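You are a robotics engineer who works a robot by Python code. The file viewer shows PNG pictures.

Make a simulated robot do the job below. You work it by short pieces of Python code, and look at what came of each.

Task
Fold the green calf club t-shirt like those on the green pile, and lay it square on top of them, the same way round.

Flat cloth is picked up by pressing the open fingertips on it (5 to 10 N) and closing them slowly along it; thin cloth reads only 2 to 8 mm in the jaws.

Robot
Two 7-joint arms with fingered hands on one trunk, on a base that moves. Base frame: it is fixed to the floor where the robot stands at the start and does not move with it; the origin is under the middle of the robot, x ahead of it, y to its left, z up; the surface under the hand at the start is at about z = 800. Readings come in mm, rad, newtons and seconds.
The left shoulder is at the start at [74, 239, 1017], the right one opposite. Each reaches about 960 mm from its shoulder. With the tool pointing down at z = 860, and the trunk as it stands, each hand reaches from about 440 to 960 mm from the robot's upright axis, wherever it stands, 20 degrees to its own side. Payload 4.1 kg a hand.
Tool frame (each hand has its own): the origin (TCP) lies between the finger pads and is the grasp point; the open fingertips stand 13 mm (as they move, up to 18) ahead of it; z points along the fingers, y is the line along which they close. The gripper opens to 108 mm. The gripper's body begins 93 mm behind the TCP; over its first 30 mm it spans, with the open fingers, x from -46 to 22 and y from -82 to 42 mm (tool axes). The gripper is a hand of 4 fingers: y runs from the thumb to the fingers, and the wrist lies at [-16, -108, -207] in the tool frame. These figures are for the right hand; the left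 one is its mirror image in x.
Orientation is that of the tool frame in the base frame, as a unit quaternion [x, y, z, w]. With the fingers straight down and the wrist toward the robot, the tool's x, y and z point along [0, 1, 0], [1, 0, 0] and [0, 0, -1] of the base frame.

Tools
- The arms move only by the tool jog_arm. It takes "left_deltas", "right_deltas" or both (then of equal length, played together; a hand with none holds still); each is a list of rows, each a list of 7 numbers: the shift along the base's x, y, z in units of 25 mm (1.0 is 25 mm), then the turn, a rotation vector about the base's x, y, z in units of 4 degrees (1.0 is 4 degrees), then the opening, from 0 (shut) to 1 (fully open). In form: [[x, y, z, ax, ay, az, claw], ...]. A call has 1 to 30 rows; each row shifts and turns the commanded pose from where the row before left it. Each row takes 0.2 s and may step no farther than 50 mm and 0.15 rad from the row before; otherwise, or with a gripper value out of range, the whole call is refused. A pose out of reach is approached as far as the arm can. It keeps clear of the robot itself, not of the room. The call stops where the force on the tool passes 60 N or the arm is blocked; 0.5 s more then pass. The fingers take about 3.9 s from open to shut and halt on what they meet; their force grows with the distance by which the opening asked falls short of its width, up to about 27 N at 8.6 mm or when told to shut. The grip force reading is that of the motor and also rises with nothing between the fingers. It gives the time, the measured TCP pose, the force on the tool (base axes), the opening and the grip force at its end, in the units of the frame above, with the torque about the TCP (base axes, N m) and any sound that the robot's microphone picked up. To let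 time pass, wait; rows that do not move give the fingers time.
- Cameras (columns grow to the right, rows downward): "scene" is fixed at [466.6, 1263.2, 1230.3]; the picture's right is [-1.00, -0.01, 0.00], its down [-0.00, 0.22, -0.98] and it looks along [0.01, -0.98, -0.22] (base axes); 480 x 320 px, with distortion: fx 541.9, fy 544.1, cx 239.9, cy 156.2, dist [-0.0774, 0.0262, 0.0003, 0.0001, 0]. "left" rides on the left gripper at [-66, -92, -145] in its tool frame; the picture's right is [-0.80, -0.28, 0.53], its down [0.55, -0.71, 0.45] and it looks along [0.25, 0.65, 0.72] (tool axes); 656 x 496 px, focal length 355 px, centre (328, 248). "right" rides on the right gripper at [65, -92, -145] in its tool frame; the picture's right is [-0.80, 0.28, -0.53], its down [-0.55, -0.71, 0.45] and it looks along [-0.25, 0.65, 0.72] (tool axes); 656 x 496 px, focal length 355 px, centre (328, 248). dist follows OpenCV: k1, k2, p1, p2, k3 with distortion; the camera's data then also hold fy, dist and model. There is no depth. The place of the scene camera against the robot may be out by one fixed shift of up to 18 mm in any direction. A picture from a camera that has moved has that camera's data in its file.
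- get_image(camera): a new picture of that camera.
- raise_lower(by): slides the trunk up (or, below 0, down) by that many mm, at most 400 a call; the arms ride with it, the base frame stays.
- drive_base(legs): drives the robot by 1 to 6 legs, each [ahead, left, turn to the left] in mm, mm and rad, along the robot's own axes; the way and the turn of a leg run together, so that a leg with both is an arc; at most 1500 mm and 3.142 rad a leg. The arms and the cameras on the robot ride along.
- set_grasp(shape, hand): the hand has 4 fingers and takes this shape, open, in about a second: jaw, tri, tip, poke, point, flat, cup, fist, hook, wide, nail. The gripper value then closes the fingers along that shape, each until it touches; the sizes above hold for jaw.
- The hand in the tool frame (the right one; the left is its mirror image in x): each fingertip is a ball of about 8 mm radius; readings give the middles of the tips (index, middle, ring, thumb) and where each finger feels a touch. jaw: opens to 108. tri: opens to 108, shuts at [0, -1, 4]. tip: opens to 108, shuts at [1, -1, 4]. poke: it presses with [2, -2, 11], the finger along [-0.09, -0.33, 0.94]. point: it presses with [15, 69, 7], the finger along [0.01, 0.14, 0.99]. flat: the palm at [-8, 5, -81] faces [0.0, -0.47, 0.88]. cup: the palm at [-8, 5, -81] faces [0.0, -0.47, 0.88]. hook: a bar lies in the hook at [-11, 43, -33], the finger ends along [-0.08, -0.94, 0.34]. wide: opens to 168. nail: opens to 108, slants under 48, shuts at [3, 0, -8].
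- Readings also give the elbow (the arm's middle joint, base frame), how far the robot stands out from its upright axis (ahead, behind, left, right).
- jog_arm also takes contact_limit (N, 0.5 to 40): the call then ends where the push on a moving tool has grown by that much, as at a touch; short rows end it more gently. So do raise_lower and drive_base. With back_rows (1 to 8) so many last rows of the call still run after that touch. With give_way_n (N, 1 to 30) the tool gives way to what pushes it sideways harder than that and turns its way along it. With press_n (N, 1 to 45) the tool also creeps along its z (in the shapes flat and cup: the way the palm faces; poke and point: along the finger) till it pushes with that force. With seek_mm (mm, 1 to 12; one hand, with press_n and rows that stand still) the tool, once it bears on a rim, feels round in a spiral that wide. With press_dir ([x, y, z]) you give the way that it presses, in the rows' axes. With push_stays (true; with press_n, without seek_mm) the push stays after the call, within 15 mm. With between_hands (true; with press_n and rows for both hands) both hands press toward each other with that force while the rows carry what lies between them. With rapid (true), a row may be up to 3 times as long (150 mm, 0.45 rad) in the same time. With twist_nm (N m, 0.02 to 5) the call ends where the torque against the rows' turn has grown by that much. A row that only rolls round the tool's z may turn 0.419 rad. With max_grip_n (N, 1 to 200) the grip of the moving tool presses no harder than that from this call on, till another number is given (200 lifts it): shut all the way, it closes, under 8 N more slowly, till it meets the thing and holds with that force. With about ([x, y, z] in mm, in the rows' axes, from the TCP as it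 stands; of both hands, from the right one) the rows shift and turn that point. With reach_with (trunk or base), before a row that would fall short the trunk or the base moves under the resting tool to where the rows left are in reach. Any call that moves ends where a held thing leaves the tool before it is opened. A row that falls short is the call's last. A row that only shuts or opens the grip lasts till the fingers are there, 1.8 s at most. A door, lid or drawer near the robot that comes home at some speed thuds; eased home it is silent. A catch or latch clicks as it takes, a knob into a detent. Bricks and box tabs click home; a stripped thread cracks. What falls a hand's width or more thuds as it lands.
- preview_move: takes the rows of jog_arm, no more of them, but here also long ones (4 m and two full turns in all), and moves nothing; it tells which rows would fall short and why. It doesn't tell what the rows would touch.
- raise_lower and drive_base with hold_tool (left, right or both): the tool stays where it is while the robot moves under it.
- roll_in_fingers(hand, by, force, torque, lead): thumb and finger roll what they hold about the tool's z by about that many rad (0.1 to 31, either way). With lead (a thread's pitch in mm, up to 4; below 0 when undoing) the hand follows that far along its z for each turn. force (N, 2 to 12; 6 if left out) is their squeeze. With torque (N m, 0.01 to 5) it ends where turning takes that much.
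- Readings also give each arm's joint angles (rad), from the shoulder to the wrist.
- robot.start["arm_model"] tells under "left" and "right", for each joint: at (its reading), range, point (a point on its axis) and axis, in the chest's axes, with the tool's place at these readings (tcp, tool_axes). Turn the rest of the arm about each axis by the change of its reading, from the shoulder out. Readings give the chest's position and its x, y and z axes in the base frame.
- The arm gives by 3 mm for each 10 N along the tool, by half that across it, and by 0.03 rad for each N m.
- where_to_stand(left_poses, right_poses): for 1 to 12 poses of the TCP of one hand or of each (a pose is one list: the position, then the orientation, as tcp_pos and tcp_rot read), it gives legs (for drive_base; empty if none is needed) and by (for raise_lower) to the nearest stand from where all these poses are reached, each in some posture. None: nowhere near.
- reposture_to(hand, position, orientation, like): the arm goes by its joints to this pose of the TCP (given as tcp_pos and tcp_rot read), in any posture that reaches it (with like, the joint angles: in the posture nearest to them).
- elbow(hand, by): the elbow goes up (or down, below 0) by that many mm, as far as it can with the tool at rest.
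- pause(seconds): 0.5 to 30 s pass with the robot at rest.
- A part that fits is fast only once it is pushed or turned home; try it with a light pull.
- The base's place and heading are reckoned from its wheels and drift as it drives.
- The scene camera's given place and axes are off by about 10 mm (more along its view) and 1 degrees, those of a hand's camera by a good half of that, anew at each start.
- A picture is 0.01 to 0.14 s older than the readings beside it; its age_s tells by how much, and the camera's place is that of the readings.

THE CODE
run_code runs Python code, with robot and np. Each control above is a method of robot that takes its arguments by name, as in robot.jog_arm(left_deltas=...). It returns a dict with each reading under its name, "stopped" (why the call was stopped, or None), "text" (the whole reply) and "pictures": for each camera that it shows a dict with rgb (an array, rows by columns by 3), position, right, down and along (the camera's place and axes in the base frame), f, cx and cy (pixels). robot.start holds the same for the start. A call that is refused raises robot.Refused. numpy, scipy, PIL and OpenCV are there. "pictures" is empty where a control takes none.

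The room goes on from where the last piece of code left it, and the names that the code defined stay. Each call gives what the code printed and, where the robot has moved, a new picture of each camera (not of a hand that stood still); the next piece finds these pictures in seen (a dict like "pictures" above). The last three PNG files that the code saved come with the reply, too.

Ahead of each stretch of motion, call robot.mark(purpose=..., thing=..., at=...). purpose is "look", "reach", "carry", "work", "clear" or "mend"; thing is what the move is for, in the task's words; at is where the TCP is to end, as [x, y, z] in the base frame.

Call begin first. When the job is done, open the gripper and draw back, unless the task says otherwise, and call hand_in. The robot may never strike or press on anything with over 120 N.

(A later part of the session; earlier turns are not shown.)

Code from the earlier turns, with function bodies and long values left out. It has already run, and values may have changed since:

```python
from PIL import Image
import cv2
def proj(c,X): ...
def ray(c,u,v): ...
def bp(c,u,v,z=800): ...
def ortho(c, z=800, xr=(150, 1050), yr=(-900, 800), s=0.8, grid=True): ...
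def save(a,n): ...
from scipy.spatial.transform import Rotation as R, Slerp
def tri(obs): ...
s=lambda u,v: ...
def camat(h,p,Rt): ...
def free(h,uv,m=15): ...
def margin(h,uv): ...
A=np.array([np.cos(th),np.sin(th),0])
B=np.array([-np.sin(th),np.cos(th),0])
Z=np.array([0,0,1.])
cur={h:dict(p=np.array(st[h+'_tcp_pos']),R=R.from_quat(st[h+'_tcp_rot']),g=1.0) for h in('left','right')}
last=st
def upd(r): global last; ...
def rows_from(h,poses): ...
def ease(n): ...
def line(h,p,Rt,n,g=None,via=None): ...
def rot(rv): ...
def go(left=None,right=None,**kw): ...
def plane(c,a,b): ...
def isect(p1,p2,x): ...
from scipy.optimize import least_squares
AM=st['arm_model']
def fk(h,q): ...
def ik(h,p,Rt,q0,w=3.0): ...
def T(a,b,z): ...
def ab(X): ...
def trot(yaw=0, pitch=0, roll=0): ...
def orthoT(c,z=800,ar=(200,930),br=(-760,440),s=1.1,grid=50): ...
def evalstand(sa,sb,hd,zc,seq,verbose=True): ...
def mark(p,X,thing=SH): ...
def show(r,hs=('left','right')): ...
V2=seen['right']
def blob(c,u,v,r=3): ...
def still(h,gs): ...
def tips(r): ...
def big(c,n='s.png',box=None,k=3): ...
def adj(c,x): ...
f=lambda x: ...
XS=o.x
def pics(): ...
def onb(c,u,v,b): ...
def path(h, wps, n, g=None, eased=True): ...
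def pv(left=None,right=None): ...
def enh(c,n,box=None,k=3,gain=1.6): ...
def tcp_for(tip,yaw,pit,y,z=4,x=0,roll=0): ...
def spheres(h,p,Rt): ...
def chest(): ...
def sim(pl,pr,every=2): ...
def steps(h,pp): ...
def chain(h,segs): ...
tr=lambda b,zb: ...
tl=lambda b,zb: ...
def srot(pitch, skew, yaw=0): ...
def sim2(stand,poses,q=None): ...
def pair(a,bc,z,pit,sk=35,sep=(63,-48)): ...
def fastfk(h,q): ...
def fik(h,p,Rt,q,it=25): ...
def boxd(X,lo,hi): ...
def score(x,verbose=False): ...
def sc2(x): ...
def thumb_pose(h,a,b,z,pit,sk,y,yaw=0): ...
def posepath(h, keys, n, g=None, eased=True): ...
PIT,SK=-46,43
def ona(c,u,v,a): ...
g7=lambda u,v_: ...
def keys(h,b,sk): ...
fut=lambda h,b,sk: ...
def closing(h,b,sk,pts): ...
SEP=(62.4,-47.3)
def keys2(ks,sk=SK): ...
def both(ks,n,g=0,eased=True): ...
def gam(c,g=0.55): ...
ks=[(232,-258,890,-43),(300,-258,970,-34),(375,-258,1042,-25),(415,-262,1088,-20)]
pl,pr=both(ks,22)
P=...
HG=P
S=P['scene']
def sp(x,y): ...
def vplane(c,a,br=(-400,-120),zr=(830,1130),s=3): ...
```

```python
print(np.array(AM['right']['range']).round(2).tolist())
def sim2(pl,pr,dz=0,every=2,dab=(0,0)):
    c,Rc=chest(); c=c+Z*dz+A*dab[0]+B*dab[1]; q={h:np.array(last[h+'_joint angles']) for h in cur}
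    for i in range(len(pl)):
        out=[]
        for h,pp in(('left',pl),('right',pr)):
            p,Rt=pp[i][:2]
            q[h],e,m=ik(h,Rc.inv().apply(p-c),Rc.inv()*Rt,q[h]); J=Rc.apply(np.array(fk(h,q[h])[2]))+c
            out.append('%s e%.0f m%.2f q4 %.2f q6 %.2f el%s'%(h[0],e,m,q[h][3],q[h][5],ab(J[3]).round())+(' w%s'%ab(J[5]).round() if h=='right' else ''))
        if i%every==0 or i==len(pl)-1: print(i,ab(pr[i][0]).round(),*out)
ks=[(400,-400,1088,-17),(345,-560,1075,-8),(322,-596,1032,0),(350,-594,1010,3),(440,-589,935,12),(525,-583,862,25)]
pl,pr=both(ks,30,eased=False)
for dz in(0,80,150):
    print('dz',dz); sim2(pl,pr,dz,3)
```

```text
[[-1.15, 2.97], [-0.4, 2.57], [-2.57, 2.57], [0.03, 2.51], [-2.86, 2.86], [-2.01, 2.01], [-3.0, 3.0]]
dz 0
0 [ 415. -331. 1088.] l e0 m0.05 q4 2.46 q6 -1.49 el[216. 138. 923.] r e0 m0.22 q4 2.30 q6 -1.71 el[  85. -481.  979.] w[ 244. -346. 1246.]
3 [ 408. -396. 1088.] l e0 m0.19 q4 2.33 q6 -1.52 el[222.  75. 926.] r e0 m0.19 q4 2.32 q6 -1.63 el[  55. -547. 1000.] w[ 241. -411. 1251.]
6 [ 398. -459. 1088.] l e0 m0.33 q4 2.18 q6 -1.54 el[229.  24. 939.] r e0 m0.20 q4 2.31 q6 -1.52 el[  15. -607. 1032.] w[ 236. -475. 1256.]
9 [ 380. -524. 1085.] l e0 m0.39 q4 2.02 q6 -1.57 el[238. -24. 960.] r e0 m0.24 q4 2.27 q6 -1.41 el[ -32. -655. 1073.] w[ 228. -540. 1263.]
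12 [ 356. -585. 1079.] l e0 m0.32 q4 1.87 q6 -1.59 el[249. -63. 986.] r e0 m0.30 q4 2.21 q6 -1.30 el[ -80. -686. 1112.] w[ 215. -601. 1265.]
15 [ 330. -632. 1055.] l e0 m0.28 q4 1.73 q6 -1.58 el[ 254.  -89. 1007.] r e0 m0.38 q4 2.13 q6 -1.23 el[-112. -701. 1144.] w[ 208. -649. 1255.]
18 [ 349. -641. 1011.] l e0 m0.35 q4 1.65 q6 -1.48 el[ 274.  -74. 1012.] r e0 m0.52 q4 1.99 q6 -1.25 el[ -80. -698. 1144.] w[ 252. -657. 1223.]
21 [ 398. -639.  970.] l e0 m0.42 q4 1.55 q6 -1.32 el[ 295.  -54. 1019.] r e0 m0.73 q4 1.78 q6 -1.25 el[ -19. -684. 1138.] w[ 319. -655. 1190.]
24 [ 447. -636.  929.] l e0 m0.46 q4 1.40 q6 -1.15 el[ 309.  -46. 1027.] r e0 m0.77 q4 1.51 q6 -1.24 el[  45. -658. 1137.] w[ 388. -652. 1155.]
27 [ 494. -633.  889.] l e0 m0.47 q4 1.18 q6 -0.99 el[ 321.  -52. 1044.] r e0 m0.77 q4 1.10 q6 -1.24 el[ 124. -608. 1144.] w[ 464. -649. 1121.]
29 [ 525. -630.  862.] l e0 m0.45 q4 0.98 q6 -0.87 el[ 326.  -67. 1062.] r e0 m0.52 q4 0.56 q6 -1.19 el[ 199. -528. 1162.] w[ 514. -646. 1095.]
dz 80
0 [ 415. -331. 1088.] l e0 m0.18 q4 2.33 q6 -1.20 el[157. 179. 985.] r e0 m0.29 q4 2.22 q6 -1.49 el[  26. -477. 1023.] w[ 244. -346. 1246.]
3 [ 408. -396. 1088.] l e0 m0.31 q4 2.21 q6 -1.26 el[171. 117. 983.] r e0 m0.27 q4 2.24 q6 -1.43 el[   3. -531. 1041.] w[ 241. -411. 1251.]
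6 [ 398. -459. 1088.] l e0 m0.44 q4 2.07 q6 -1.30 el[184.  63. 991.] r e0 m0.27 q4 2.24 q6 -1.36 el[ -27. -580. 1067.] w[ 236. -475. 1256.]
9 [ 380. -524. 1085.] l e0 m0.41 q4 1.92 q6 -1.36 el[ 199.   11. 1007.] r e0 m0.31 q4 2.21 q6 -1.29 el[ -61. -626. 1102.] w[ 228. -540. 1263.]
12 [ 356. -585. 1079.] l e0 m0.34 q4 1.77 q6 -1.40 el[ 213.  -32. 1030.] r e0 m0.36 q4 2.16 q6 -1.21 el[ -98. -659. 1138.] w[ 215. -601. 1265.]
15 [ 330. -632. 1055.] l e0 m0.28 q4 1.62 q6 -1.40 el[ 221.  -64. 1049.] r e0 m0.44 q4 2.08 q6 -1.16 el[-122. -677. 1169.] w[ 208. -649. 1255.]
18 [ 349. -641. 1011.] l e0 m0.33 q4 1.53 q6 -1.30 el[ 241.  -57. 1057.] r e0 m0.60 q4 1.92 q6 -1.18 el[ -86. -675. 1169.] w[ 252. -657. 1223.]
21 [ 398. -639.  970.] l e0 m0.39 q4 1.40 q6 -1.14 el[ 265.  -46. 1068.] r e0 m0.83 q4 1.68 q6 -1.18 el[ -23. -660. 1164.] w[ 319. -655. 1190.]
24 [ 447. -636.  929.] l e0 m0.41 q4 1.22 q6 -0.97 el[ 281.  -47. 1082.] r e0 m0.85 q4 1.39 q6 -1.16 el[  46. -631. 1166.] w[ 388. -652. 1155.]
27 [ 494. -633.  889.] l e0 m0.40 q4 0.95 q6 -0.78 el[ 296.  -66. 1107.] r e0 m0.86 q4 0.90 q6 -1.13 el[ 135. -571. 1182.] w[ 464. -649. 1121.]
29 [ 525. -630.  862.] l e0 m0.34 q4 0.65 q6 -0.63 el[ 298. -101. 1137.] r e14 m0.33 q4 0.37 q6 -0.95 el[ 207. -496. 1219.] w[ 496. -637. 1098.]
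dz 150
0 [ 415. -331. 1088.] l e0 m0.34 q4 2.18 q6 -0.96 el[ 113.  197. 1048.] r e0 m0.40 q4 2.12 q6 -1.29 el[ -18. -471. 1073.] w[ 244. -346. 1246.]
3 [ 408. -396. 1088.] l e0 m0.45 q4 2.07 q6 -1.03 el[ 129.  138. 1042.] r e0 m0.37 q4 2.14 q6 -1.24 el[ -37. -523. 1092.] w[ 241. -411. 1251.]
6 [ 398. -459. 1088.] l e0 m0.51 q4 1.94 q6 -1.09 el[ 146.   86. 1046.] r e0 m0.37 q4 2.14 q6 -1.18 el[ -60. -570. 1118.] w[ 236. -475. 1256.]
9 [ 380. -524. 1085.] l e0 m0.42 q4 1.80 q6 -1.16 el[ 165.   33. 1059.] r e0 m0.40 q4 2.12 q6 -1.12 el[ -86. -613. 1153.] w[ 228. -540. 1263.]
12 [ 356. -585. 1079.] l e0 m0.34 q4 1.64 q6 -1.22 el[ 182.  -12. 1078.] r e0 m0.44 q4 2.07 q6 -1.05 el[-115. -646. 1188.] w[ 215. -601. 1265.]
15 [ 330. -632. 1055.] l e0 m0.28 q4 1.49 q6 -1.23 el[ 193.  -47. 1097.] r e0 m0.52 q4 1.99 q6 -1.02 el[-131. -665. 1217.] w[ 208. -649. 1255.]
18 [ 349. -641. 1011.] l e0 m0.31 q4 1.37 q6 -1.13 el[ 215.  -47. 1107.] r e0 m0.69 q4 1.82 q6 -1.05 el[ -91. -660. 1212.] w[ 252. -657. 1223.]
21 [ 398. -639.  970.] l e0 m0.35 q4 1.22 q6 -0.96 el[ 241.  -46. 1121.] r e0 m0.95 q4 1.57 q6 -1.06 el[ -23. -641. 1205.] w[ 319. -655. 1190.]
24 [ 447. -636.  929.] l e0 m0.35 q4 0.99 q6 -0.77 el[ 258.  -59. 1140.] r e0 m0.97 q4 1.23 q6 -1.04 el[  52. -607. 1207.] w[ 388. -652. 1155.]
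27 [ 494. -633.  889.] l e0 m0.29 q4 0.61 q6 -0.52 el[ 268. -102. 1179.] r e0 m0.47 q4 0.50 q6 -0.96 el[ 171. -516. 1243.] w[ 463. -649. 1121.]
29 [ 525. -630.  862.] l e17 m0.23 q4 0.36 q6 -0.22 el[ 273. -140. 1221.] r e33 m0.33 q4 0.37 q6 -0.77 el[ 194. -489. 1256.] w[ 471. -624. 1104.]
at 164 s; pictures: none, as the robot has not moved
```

```python
def ik_el(h,p,Rt,q0,elb_b,c,Rc):
    rg=np.array(AM[h]['range']); pc=Rc.inv().apply(p-c); Rm=(Rc.inv()*Rt).as_matrix()
    def f(q):
        pp,RR,J=fk(h,q); el=Rc.apply(J[3])+c
        return np.r_[pp-pc,200*R.from_matrix(RR@Rm.T).as_rotvec(),0.3*(el@B-elb_b),0.5*(q-q0)]
    r=least_squares(f,np.clip(q0,rg[:,0]+1e-3,rg[:,1]-1e-3),bounds=(rg[:,0],rg[:,1])); return r.x,np.linalg.norm(r.fun[:6]),ab(Rc.apply(fk(h,r.x)[2][3])+c)
c,Rc=chest(); q0=np.array(last['right_joint angles'])
print('shoulder',ab(Rc.apply(fk('right',q0)[2][1])+c).round())
qs={}
for eb in(-420,-380,-340,-300):
    q,e,el=ik_el('right',cur['right']['p'],cur['right']['R'],q0,eb,c,Rc); qs[eb]=q; print(eb,q.round(2),round(e,1),el.round())
def simr(pr,q,dz=0,every=3):
    c,Rc=chest(); c=c+Z*dz
    for i,(p,Rt,g) in enumerate(pr):
        q,e,m=ik('right',Rc.inv().apply(p-c),Rc.inv()*Rt,q); J=Rc.apply(np.array(fk('right',q)[2]))+c
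        if i%every==0: print(i,ab(p).round(),'e%.0f'%e,q.round(2),ab(J[3]).round())
simr(pr,qs[-340])
p,Rt,_=pr[16]
for eb in(-660,-620,-580,-540):
    q,e,el=ik_el('right',p,Rt,q0,eb,c,Rc); print(eb,q.round(2),round(e,1),el.round())
```

```text
shoulder [-123. -338. 1268.]
-420 [ 0.59  0.1  -0.57  2.27  0.02 -1.75  0.48] 0.0 [  90. -420.  959.]
-380 [ 0.55 -0.   -0.51  2.26 -0.05 -1.76  0.35] 0.0 [  88. -380.  950.]
-340 [ 0.52 -0.11 -0.45  2.24 -0.11 -1.76  0.23] 0.0 [  86. -340.  946.]
-300 [ 0.5  -0.22 -0.39  2.23 -0.17 -1.75  0.1 ] 0.0 [  85. -300.  948.]
0 [ 415. -331. 1088.] e0 [ 0.54 -0.02 -0.43  2.26 -0.02 -1.76  0.27] [  86. -375.  949.]
3 [ 408. -396. 1088.] e0 [ 0.56  0.21 -0.36  2.29  0.22 -1.74  0.37] [  71. -463.  962.]
6 [ 398. -459. 1088.] e0 [ 0.56  0.44 -0.29  2.29  0.44 -1.66  0.43] [  39. -543.  987.]
9 [ 380. -524. 1085.] e0 [ 0.53  0.68 -0.24  2.26  0.67 -1.56  0.47] [  -8. -613. 1027.]
12 [ 356. -585. 1079.] e0 [ 0.49  0.89 -0.21  2.2   0.86 -1.43  0.45] [ -60. -661. 1070.]
15 [ 330. -632. 1055.] e0 [ 0.45  1.05 -0.23  2.13  1.01 -1.35  0.4 ] [-100. -686. 1108.]
18 [ 349. -641. 1011.] e0 [ 0.54  1.05 -0.4   1.99  1.03 -1.32  0.38] [ -74. -689. 1120.]
21 [ 398. -639.  970.] e0 [ 0.7   0.96 -0.59  1.77  1.02 -1.3   0.35] [ -17. -677. 1122.]
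24 [ 447. -636.  929.] e0 [ 0.84  0.85 -0.75  1.51  1.04 -1.27  0.29] [  46. -653. 1126.]
27 [ 494. -633.  889.] e0 [ 1.01  0.66 -0.88  1.1   1.11 -1.26  0.16] [ 124. -605. 1138.]
-660 [ 0.42  0.9  -0.11  2.09  0.97 -1.51  0.28] 0.0 [ -82. -660. 1063.]
-620 [ 0.44  0.7   0.02  2.08  0.86 -1.69  0.15] 0.0 [ -46. -620. 1019.]
-580 [ 0.47  0.54  0.13  2.06  0.75 -1.83  0.03] 0.0 [  -9. -580.  993.]
-540 [ 0.52  0.39  0.24  2.05  0.62 -1.94 -0.11] 0.0 [  29. -540.  979.]
at 164 s; pictures: none, as the robot has not moved
```

```python
def simq(pr,q,every=3,pr_=True):
    c,Rc=chest()
    for i,(p,Rt,g) in enumerate(pr):
        q,e,m=ik('right',Rc.inv().apply(p-c),Rc.inv()*Rt,q); J=Rc.apply(np.array(fk('right',q)[2]))+c
        if pr_ and (i%every==0 or i==len(pr)-1): print(i,ab(p).round(),'e%.0f'%e,q.round(2),ab(J[3]).round())
    return q
ks=[(400,-400,1086,-19),(365,-500,1084,-15),(335,-575,1072,-10),(322,-596,1032,-3),(350,-594,1010,0),(440,-589,935,12),(525,-583,862,25)]
pl,pr=both(ks,30,eased=False)
for k in(10,12):
    q=simq(pr[:k+1],q0,5)
    for eb in(-540,):
        q2,e,el=ik_el('right',pr[k][0],pr[k][1],q,eb,c,Rc); print('tuck',q2.round(2),el.round())
        simq(pr[k+1:],q2,2)
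```

```text
0 [ 415. -331. 1087.] e0 [ 0.62  0.27 -0.61  2.3   0.13 -1.7   0.61] [  84. -481.  978.]
5 [ 401. -439. 1086.] e0 [ 0.57  0.58 -0.46  2.32  0.42 -1.53  0.62] [  22. -584. 1011.]
10 [ 367. -542. 1084.] e0 [ 0.49  0.89 -0.32  2.29  0.73 -1.34  0.58] [ -60. -660. 1069.]
tuck [ 0.49  0.42 -0.01  2.27  0.58 -1.72  0.19] [  17. -540.  973.]
0 [ 359. -562. 1083.] e0 [ 0.47  0.51 -0.01  2.25  0.66 -1.67  0.22] [  -3. -569.  986.]
2 [ 343. -605. 1077.] e0 [ 0.43  0.69  0.    2.2   0.81 -1.58  0.25] [ -46. -617. 1016.]
4 [ 328. -634. 1059.] e0 [ 0.4   0.83 -0.04  2.14  0.92 -1.5   0.26] [ -79. -647. 1044.]
6 [ 328. -643. 1024.] e0 [ 0.41  0.91 -0.15  2.07  0.95 -1.44  0.28] [ -88. -661. 1063.]
8 [ 365. -640.  998.] e0 [ 0.52  0.9  -0.31  1.93  0.94 -1.4   0.3 ] [ -52. -663. 1077.]
10 [ 398. -639.  971.] e0 [ 0.63  0.88 -0.46  1.78  0.95 -1.37  0.29] [ -15. -660. 1090.]
12 [ 430. -637.  944.] e0 [ 0.74  0.83 -0.58  1.6   0.97 -1.35  0.27] [  25. -650. 1100.]
14 [ 462. -635.  916.] e0 [ 0.86  0.75 -0.7   1.39  1.   -1.33  0.22] [  71. -631. 1112.]
16 [ 494. -633.  889.] e0 [ 0.98  0.63 -0.8   1.1   1.05 -1.3   0.13] [ 124. -598. 1126.]
18 [ 525. -630.  862.] e0 [ 1.17  0.42 -0.9   0.54  1.16 -1.22 -0.1 ] [ 200. -523. 1157.]
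0 [ 415. -331. 1087.] e0 [ 0.62  0.27 -0.61  2.3   0.13 -1.7   0.61] [  84. -481.  978.]
5 [ 401. -439. 1086.] e0 [ 0.57  0.58 -0.46  2.32  0.42 -1.53  0.62] [  22. -584. 1011.]
10 [ 367. -542. 1084.] e0 [ 0.49  0.89 -0.32  2.29  0.73 -1.34  0.58] [ -60. -660. 1069.]
12 [ 351. -585. 1081.] e0 [ 0.45  1.01 -0.27  2.24  0.86 -1.27  0.53] [ -91. -680. 1097.]
tuck [ 0.5   0.4   0.13  2.21  0.64 -1.79  0.07] [  20. -540.  975.]
0 [ 343. -605. 1077.] e0 [ 0.47  0.51  0.11  2.19  0.72 -1.73  0.11] [  -6. -572.  987.]
2 [ 328. -634. 1059.] e0 [ 0.42  0.69  0.05  2.14  0.85 -1.63  0.17] [ -51. -617. 1015.]
4 [ 328. -643. 1024.] e0 [ 0.41  0.8  -0.07  2.07  0.9  -1.54  0.21] [ -71. -640. 1037.]
6 [ 365. -640.  998.] e0 [ 0.51  0.83 -0.24  1.93  0.9  -1.47  0.25] [ -43. -649. 1057.]
8 [ 398. -639.  971.] e0 [ 0.62  0.82 -0.39  1.78  0.91 -1.43  0.26] [ -10. -650. 1074.]
10 [ 430. -637.  944.] e0 [ 0.73  0.79 -0.53  1.6   0.93 -1.39  0.24] [  28. -642. 1089.]
12 [ 462. -635.  916.] e0 [ 0.84  0.72 -0.65  1.38  0.97 -1.36  0.2 ] [  73. -625. 1103.]
14 [ 494. -633.  889.] e0 [ 0.97  0.62 -0.75  1.09  1.01 -1.32  0.12] [ 125. -594. 1120.]
16 [ 525. -630.  862.] e0 [ 1.17  0.41 -0.87  0.53  1.13 -1.23 -0.11] [ 200. -521. 1156.]
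at 164 s; pictures: none, as the robot has not moved
```

```python
ks=[(403,-370,1087,-19),(376,-470,1086,-16)]
pl,pr=both(ks,16)
print(steps('left',pl),steps('right',pr)); sim(pl,pr,5)
if pv(pl,pr):
    r=go(pl,pr); tips(r); print(r['stands out'])
    P=pics(); big(P['scene'],'s.png',(140,20,460,260),k=4)
```

```text
(np.float64(16.5), np.float64(0.008)) (np.float64(16.5), np.float64(0.008))
0 l [ 415. -207. 1088.] e0 m0.02 el[213. 152. 923.] r [ 415. -317. 1088.] e0 m0.22 el[  89. -472.  978.] gap 40 (np.int64(8), np.int64(8))
5 l [ 408. -273. 1087.] e0 m0.16 el[216.  86. 922.] r [ 408. -383. 1087.] e0 m0.18 el[  56. -551. 1004.] gap 40 (np.int64(8), np.int64(8))
10 l [ 393. -352. 1087.] e0 m0.34 el[224.  23. 936.] r [ 393. -462. 1087.] e0 m0.18 el[-1.000e+00 -6.270e+02  1.046e+03] gap 40 (np.int64(8), np.int64(8))
15 l [ 376. -408. 1086.] e0 m0.41 el[239. -15. 956.] r [ 376. -517. 1086.] e0 m0.20 el[ -51. -670. 1090.] gap 40 (np.int64(8), np.int64(8))
every row is in reach
left fingertips at the last pose, as now bent (base frame): [[463.0, -322.0, 1091.0], [459.0, -304.0, 1075.0], [455.0, -291.0, 1068.0], [450.0, -318.0, 1082.0]]
right fingertips at the last pose, as now bent (base frame): [[483.0, -410.0, 1083.0], [490.0, -425.0, 1083.0], [491.0, -445.0, 1087.0], [468.0, -423.0, 1078.0]]
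t 168.9 stopped: None base [-90.4, -108.3, -0.144] chest [-87.0, -110.4, 1264.6]
  left ab [ 375.9 -409.3 1085.8] ypr [ -0.2 -15.9 -42.7] F [0.8, 1.6, -0.2] open 0.0 grip 27.1 elb [302.   8. 995.] q [0.752, 0.159, -1.037, 2.077, -0.265, -1.628, 1.815]
  right ab [ 375.5 -518.3 1086.6] ypr [  0.2 -15.9  -0.1] F [1.2, 1.0, -1.2] open 0.0 grip 26.5 elb [   2. -572.  992.] q [0.494, 0.532, -0.15, 2.304, 0.586, -1.63, 0.358]
   left_fingertips [[-10.1, 4.5, 5.1], [13.6, 0.2, 3.8], [27.9, -2.0, -1.1], [-1.1, -9.4, 3.8]]
   right_fingertips [[8.4, 2.4, 4.1], [-7.0, 5.0, 5.4], [-27.5, 3.5, 0.8], [-0.4, -15.9, 5.7]]
[660.0, 290.0, 320.0, 490.0]
at 170 s; pictures: scene, right, left, s.png
```

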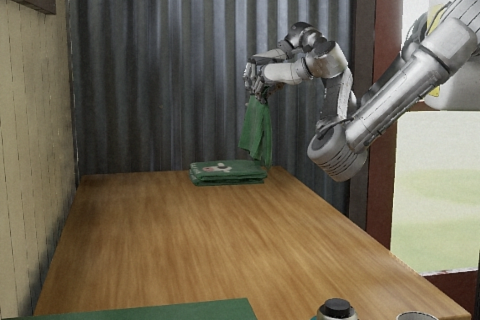

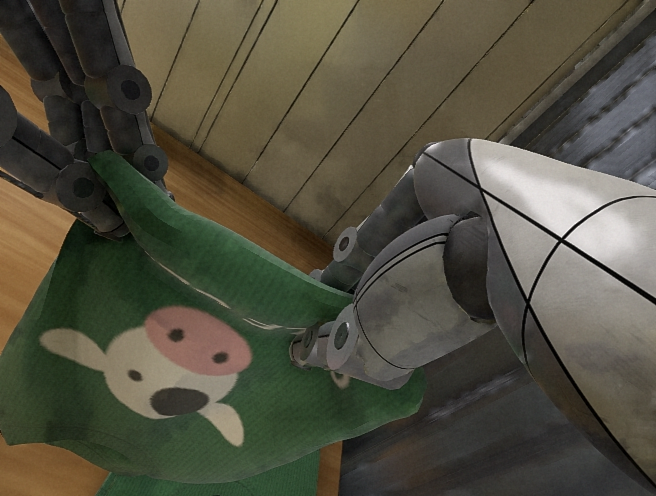

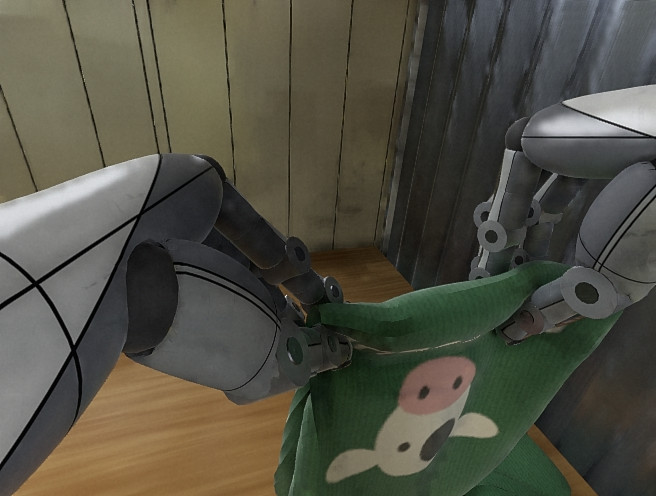

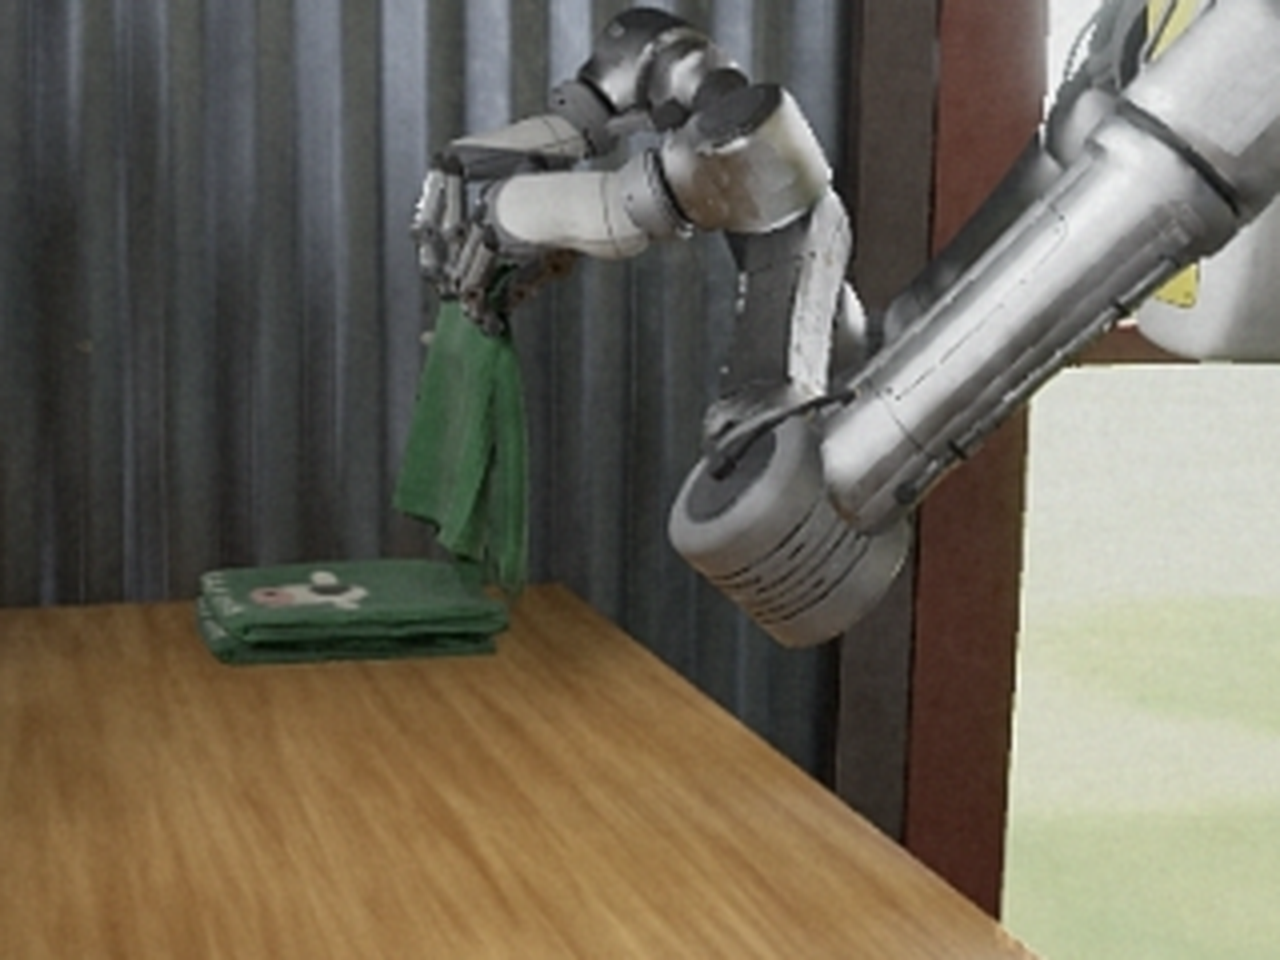

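```python
S=P['scene']
for n,px,b in[('collar tip L',(515,600),-415),('hem L corner',(470,565),-385),('hem L2',(440,545),-410),('hem R corner',(395,508),-555),('front edge',(528,480),-395),('pinch',(480,320),-409),('pile neck L',(508,625),-540),('pile low L corner',(497,652),-483),('pile fold L',(225,660),-490),('pile fold R',(202,575),-675),('pile R shoulder',(450,562),-688)]:
    print(n,onb(S,*sp(*px),b).round())
ks=[(345,-555,1078,-9),(324,-594,1052,-3),(320,-596,1036,0)]
pl,pr=both(ks,14)
print(steps('left',pl),steps('right',pr)); sim(pl,pr,3); pv(pl,pr)
Image.fromarray(np.hstack([orthoT(c,828,(250,600),(-730,-440),2.0) for c in (V2,P['left'],P['right'])])).save('b.png')
Image.fromarray(gam(S,0.7)).crop((180,80,320,210)).resize((1120,1040),Image.LANCZOS).save('c.png')
```

```text
collar tip L [ 374. -415.  893.]
hem L corner [ 416. -385.  926.]
hem L2 [ 433. -410.  937.]
hem R corner [ 438. -555.  941.]
front edge [ 371. -395.  986.]
pinch [ 406. -409. 1100.]
pile neck L [ 348. -540.  847.]
pile low L corner [ 370. -483.  838.]
pile fold L [ 582. -490.  837.]
pile fold R [ 580. -675.  868.]
pile R shoulder [ 363. -688.  871.]
(np.float64(14.9), np.float64(0.028)) (np.float64(14.9), np.float64(0.028))
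0 l [ 374. -417. 1086.] e0 m0.39 el[297.  -1. 994.] r [ 373. -525. 1087.] e0 m0.22 el[  -7. -590. 1001.] gap 39 (np.int64(8), np.int64(8))
3 l [ 363. -448. 1084.] e0 m0.39 el[284. -32. 996.] r [ 363. -557. 1085.] e0 m0.25 el[ -40. -637. 1039.] gap 40 (np.int64(8), np.int64(8))
6 l [ 348. -485. 1079.] e0 m0.38 el[ 278.  -62. 1007.] r [ 349. -594. 1080.] e0 m0.30 el[ -74. -670. 1079.] gap 40 (np.int64(8), np.int64(8))
9 l [ 331. -521. 1065.] e0 m0.33 el[ 275.  -86. 1021.] r [ 332. -630. 1065.] e0 m0.37 el[-103. -691. 1114.] gap 40 (np.int64(8), np.int64(8))
12 l [ 321. -533. 1043.] e0 m0.33 el[ 278.  -88. 1026.] r [ 321. -643. 1043.] e0 m0.40 el[-113. -700. 1135.] gap 40 (np.int64(8), np.int64(8))
13 l [ 320. -534. 1036.] e0 m0.34 el[ 280.  -86. 1026.] r [ 320. -643. 1036.] e0 m0.41 el[-113. -702. 1140.] gap 40 (np.int64(8), np.int64(8))
every row is in reach
left fingertips at the last pose, as now bent (base frame): [[438.0, -456.0, 1040.0], [429.0, -439.0, 1024.0], [424.0, -426.0, 1018.0], [423.0, -452.0, 1035.0]]
right fingertips at the last pose, as now bent (base frame): [[456.0, -545.0, 1032.0], [463.0, -560.0, 1031.0], [465.0, -580.0, 1035.0], [441.0, -557.0, 1031.0]]
at 170 s; pictures: scene, b.png, c.png
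```

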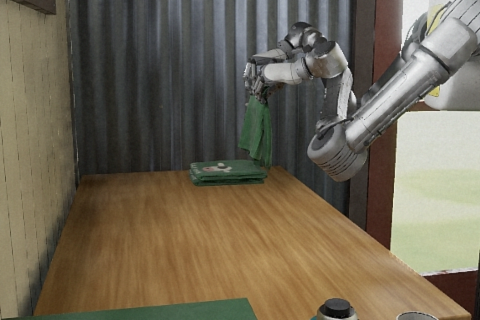

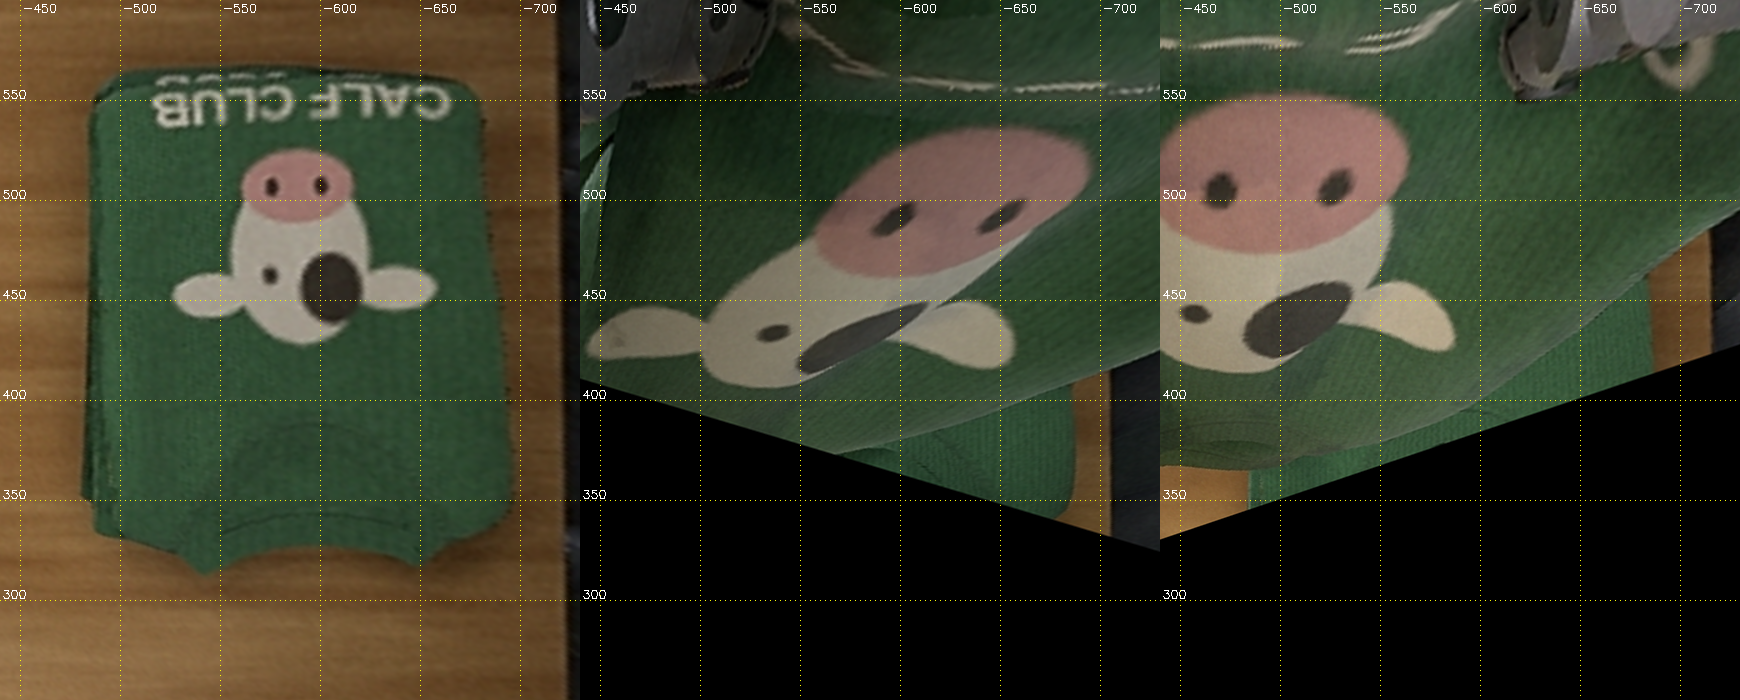

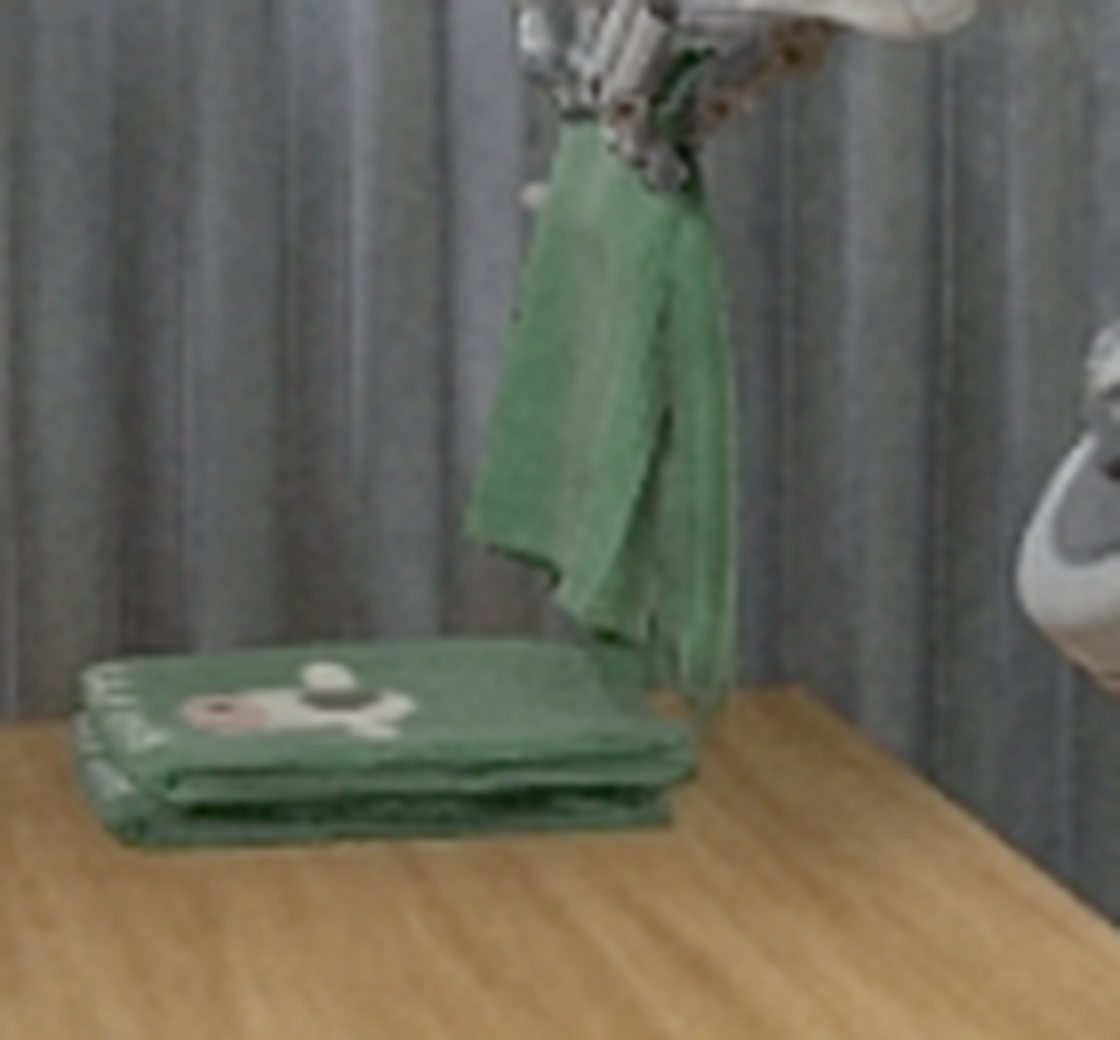

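```python
print(XS)
for cc in(HG['scene'],P['scene']):
    print({k:np.round(cc[k],3) for k in('position','right','down','along','f')})
for h in cur: print(h,proj(P['scene'],cur[h]['p'][None])[0], (proj(P['scene'],cur[h]['p'][None])[0]-[140,20])*4)
print((proj(HG['scene'],T(416,-199,1087.7)[None])[0]-[140,20])*4)
for X in[T(223,-735,800),T(912,-735,800),T(561,-490,802),T(350,-483,802)]: print((proj(P['scene'],X[None])[0]-[140,20])*4,(proj(HG['scene'],X[None])[0]-[140,20])*4)
```

```text
[ 1.44070132e+01 -1.93760801e+00 -8.20926706e+00 -2.28328161e-02
  4.99965449e-03  1.10359306e-02]
{'position': array([ 481.007, 1261.262, 1222.091]), 'right': array([-1.   , -0.022,  0.005]), 'down': array([-0.01 ,  0.197, -0.98 ]), 'along': array([ 0.02 , -0.98 , -0.197]), 'f': np.float64(541.9)}
{'position': array([ 495.414, 1259.325, 1213.881]), 'right': array([-0.999, -0.033,  0.011]), 'down': array([-0.017,  0.175, -0.985]), 'along': array([ 0.03 , -0.984, -0.175]), 'f': np.float64(541.9)}
left [[270.01566966 104.97969146]] [[520.06267865 339.91876586]]
right [[261.43869755 101.79185119]] [[485.75479021 327.16740474]]
[[495.2582381 326.9098212]]
[[588.62931556 626.01325877]] [[551.85193958 583.30012694]]
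[[-194.11009073  650.286295  ]] [[-230.56731174  614.4592884 ]]
[[252.31435024 704.12314841]] [[214.28903171 665.24100738]]
[[521.44416749 696.28091304]] [[482.82559357 655.07914358]]
at 170 s; pictures: none, as the robot has not moved
```

```python
S=robot.start['pictures']['scene']; P=pics(); SC=P['scene']; print(SC['position'].round(1))
for n,px,b in[('collar tip L',(515,600),-415),('hem L corner',(470,565),-385),('hem L2',(440,545),-410),('hem R corner',(395,508),-555),('front edge',(528,480),-395),('pinch',(480,320),-409),('pile neck L',(508,625),-540),('pile low L corner',(497,652),-483),('pile fold L',(225,660),-490),('pile fold R',(202,575),-675),('pile R shoulder',(450,562),-688)]:
    print(n,onb(SC,*sp(*px),b).round())
```

```text
[ 481.  1261.3 1222.1]
collar tip L [ 343. -415.  861.]
hem L corner [ 385. -385.  896.]
hem L2 [ 402. -410.  906.]
hem R corner [ 406. -555.  908.]
front edge [ 340. -395.  955.]
pinch [ 374. -409. 1072.]
pile neck L [ 315. -540.  811.]
pile low L corner [ 338. -483.  804.]
pile fold L [ 553. -490.  806.]
pile fold R [ 549. -675.  833.]
pile R shoulder [ 329. -688.  833.]
at 170 s; pictures: none, as the robot has not moved
```

```python
def ik0(h,p,Rt,q0,w,mw):
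    rg=np.array(AM[h]['range']); mid=rg.mean(1); hw=(rg[:,1]-rg[:,0])/2; Rt=Rt.as_matrix()
    def f(q):
        pp,RR,_=fk(h,q); return np.r_[pp-p,200*R.from_matrix(RR@Rt.T).as_rotvec(),w*(q-q0),mw*((q-mid)/hw)**3]
    r=least_squares(f,np.clip(q0,rg[:,0]+1e-3,rg[:,1]-1e-3),bounds=(rg[:,0],rg[:,1])); return r.x,np.linalg.norm(r.fun[:6])
def run0(h,pp,q,w=3,mw=0,every=0):
    c_,Rc_=chest()
    for i,t in enumerate(pp):
        q,e=ik0(h,Rc_.inv().apply(t[0]-c_),Rc_.inv()*t[1],q,w,mw); el=ab(Rc_.apply(fk(h,q)[2][3])+c_)
        if every and (i%every==0 or i==len(pp)-1): print(i,ab(t[0]).round(),'e%.0f'%e,q.round(2),el.round())
    return q.round(2),el.round()
prev=[pair(416+(376-416)*t,-262+(-470+262)*t,1087,-20+4*t,SK,SEP)[1] for t in np.linspace(0,1,12)]
for mw in(0,0.5,1): print(mw,run0('right',prev,np.array([0.63,0.209,-0.639,2.297,0.072,-1.737,0.609]),3,mw))
ks=[(342,-555,1078,-9),(318,-594,1055,-3),(314,-596,1034,0),(332,-595,1010,2),(440,-589,930,12),(525,-583,862,25)]
pl,pr=both(ks,30,eased=False)
run0('right',pr,np.array(last['right_joint angles']),3,0,3)
```

```text
0 (array([ 0.5 ,  0.52, -0.15,  2.29,  0.58, -1.63,  0.35]), array([   6., -570.,  989.]))
0.5 (array([ 0.5 ,  0.55, -0.17,  2.3 ,  0.59, -1.61,  0.38]), array([   1., -579.,  994.]))
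1 (array([ 0.5 ,  0.64, -0.23,  2.3 ,  0.62, -1.55,  0.45]), array([ -12., -602., 1010.]))
0 [ 371. -533. 1086.] e0 [ 0.49  0.55 -0.12  2.28  0.63 -1.63  0.34] [  -1. -581.  995.]
3 [ 355. -575. 1083.] e0 [ 0.48  0.62 -0.04  2.23  0.74 -1.65  0.28] [ -17. -600. 1006.]
6 [ 336. -613. 1075.] e0 [ 0.46  0.67  0.02  2.17  0.83 -1.67  0.22] [ -33. -616. 1017.]
9 [ 317. -642. 1052.] e0 [ 0.44  0.72  0.05  2.11  0.88 -1.7   0.17] [ -49. -625. 1021.]
12 [ 329. -642. 1013.] e0 [ 0.44  0.69 -0.03  2.03  0.84 -1.67  0.14] [ -43. -619. 1016.]
15 [ 362. -641.  984.] e0 [ 0.51  0.66 -0.12  1.89  0.79 -1.64  0.12] [ -15. -611. 1019.]
18 [ 398. -639.  959.] e0 [ 0.59  0.62 -0.2   1.72  0.75 -1.61  0.1 ] [  20. -602. 1026.]
21 [ 435. -637.  934.] e0 [ 0.68  0.57 -0.28  1.53  0.73 -1.56  0.07] [  56. -590. 1038.]
24 [ 469. -634.  907.] e0 [ 0.8   0.51 -0.36  1.28  0.72 -1.52  0.03] [ 100. -573. 1059.]
27 [ 503. -632.  880.] e0 [ 0.95  0.43 -0.44  0.93  0.74 -1.43 -0.05] [ 153. -545. 1093.]
29 [ 525. -630.  862.] e0 [ 1.15  0.33 -0.55  0.47  0.84 -1.28 -0.18] [ 208. -503. 1147.]
at 170 s; pictures: none, as the robot has not moved
```

```python
ks=[(340,-555,1078,-9),(319,-594,1056,-3),(316,-596,1036,0)]
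pl,pr=both(ks,15)
print(steps('left',pl),steps('right',pr))
if pv(pl,pr):
    r=go(pl,pr); tips(r); print(r['stands out'])
    P=pics(); SC=P['scene']
    Image.fromarray(gam(SC,0.7)).crop((180,80,320,210)).resize((1120,1040),Image.LANCZOS).save('c.png')
    big(P['right'],'r.png',k=2); big(P['left'],'l.png',k=2)
```

```text
(np.float64(14.8), np.float64(0.027)) (np.float64(14.9), np.float64(0.027))
every row is in reach
left fingertips at the last pose, as now bent (base frame): [[434.0, -456.0, 1040.0], [425.0, -440.0, 1024.0], [420.0, -427.0, 1019.0], [419.0, -453.0, 1035.0]]
right fingertips at the last pose, as now bent (base frame): [[452.0, -546.0, 1032.0], [459.0, -561.0, 1031.0], [461.0, -581.0, 1035.0], [437.0, -558.0, 1031.0]]
t 173.5 stopped: None base [-90.4, -108.3, -0.144] chest [-87.1, -111.7, 1264.7]
  left ab [ 315.7 -533.4 1036. ] ypr [  0.2  -0.  -43.1] F [0.1, 1.8, 2.2] open 0.0 grip 27.2 elb [ 303.  -81. 1046.] q [0.962, -0.012, -1.175, 1.751, 0.01, -1.592, 2.204]
  right ab [ 315.7 -643.  1035.7] ypr [-0.3  0.1  0.1] F [1.2, 1.0, -0.7] open 0.0 grip 26.9 elb [ -54. -624. 1023.] q [0.426, 0.724, 0.019, 2.101, 0.88, -1.7, 0.176]
   left_fingertips [[-10.1, 4.5, 5.1], [13.6, 0.2, 3.8], [26.3, -1.8, -2.0], [-1.1, -9.4, 3.8]]
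   right_fingertips [[7.9, 0.8, 3.9], [-7.0, 5.0, 5.4], [-27.2, 2.4, 0.9], [-0.4, -15.9, 5.7]]
[660.0, 290.0, 310.0, 560.0]
at 174 s; pictures: scene, right, left, c.png, r.png, l.png
```

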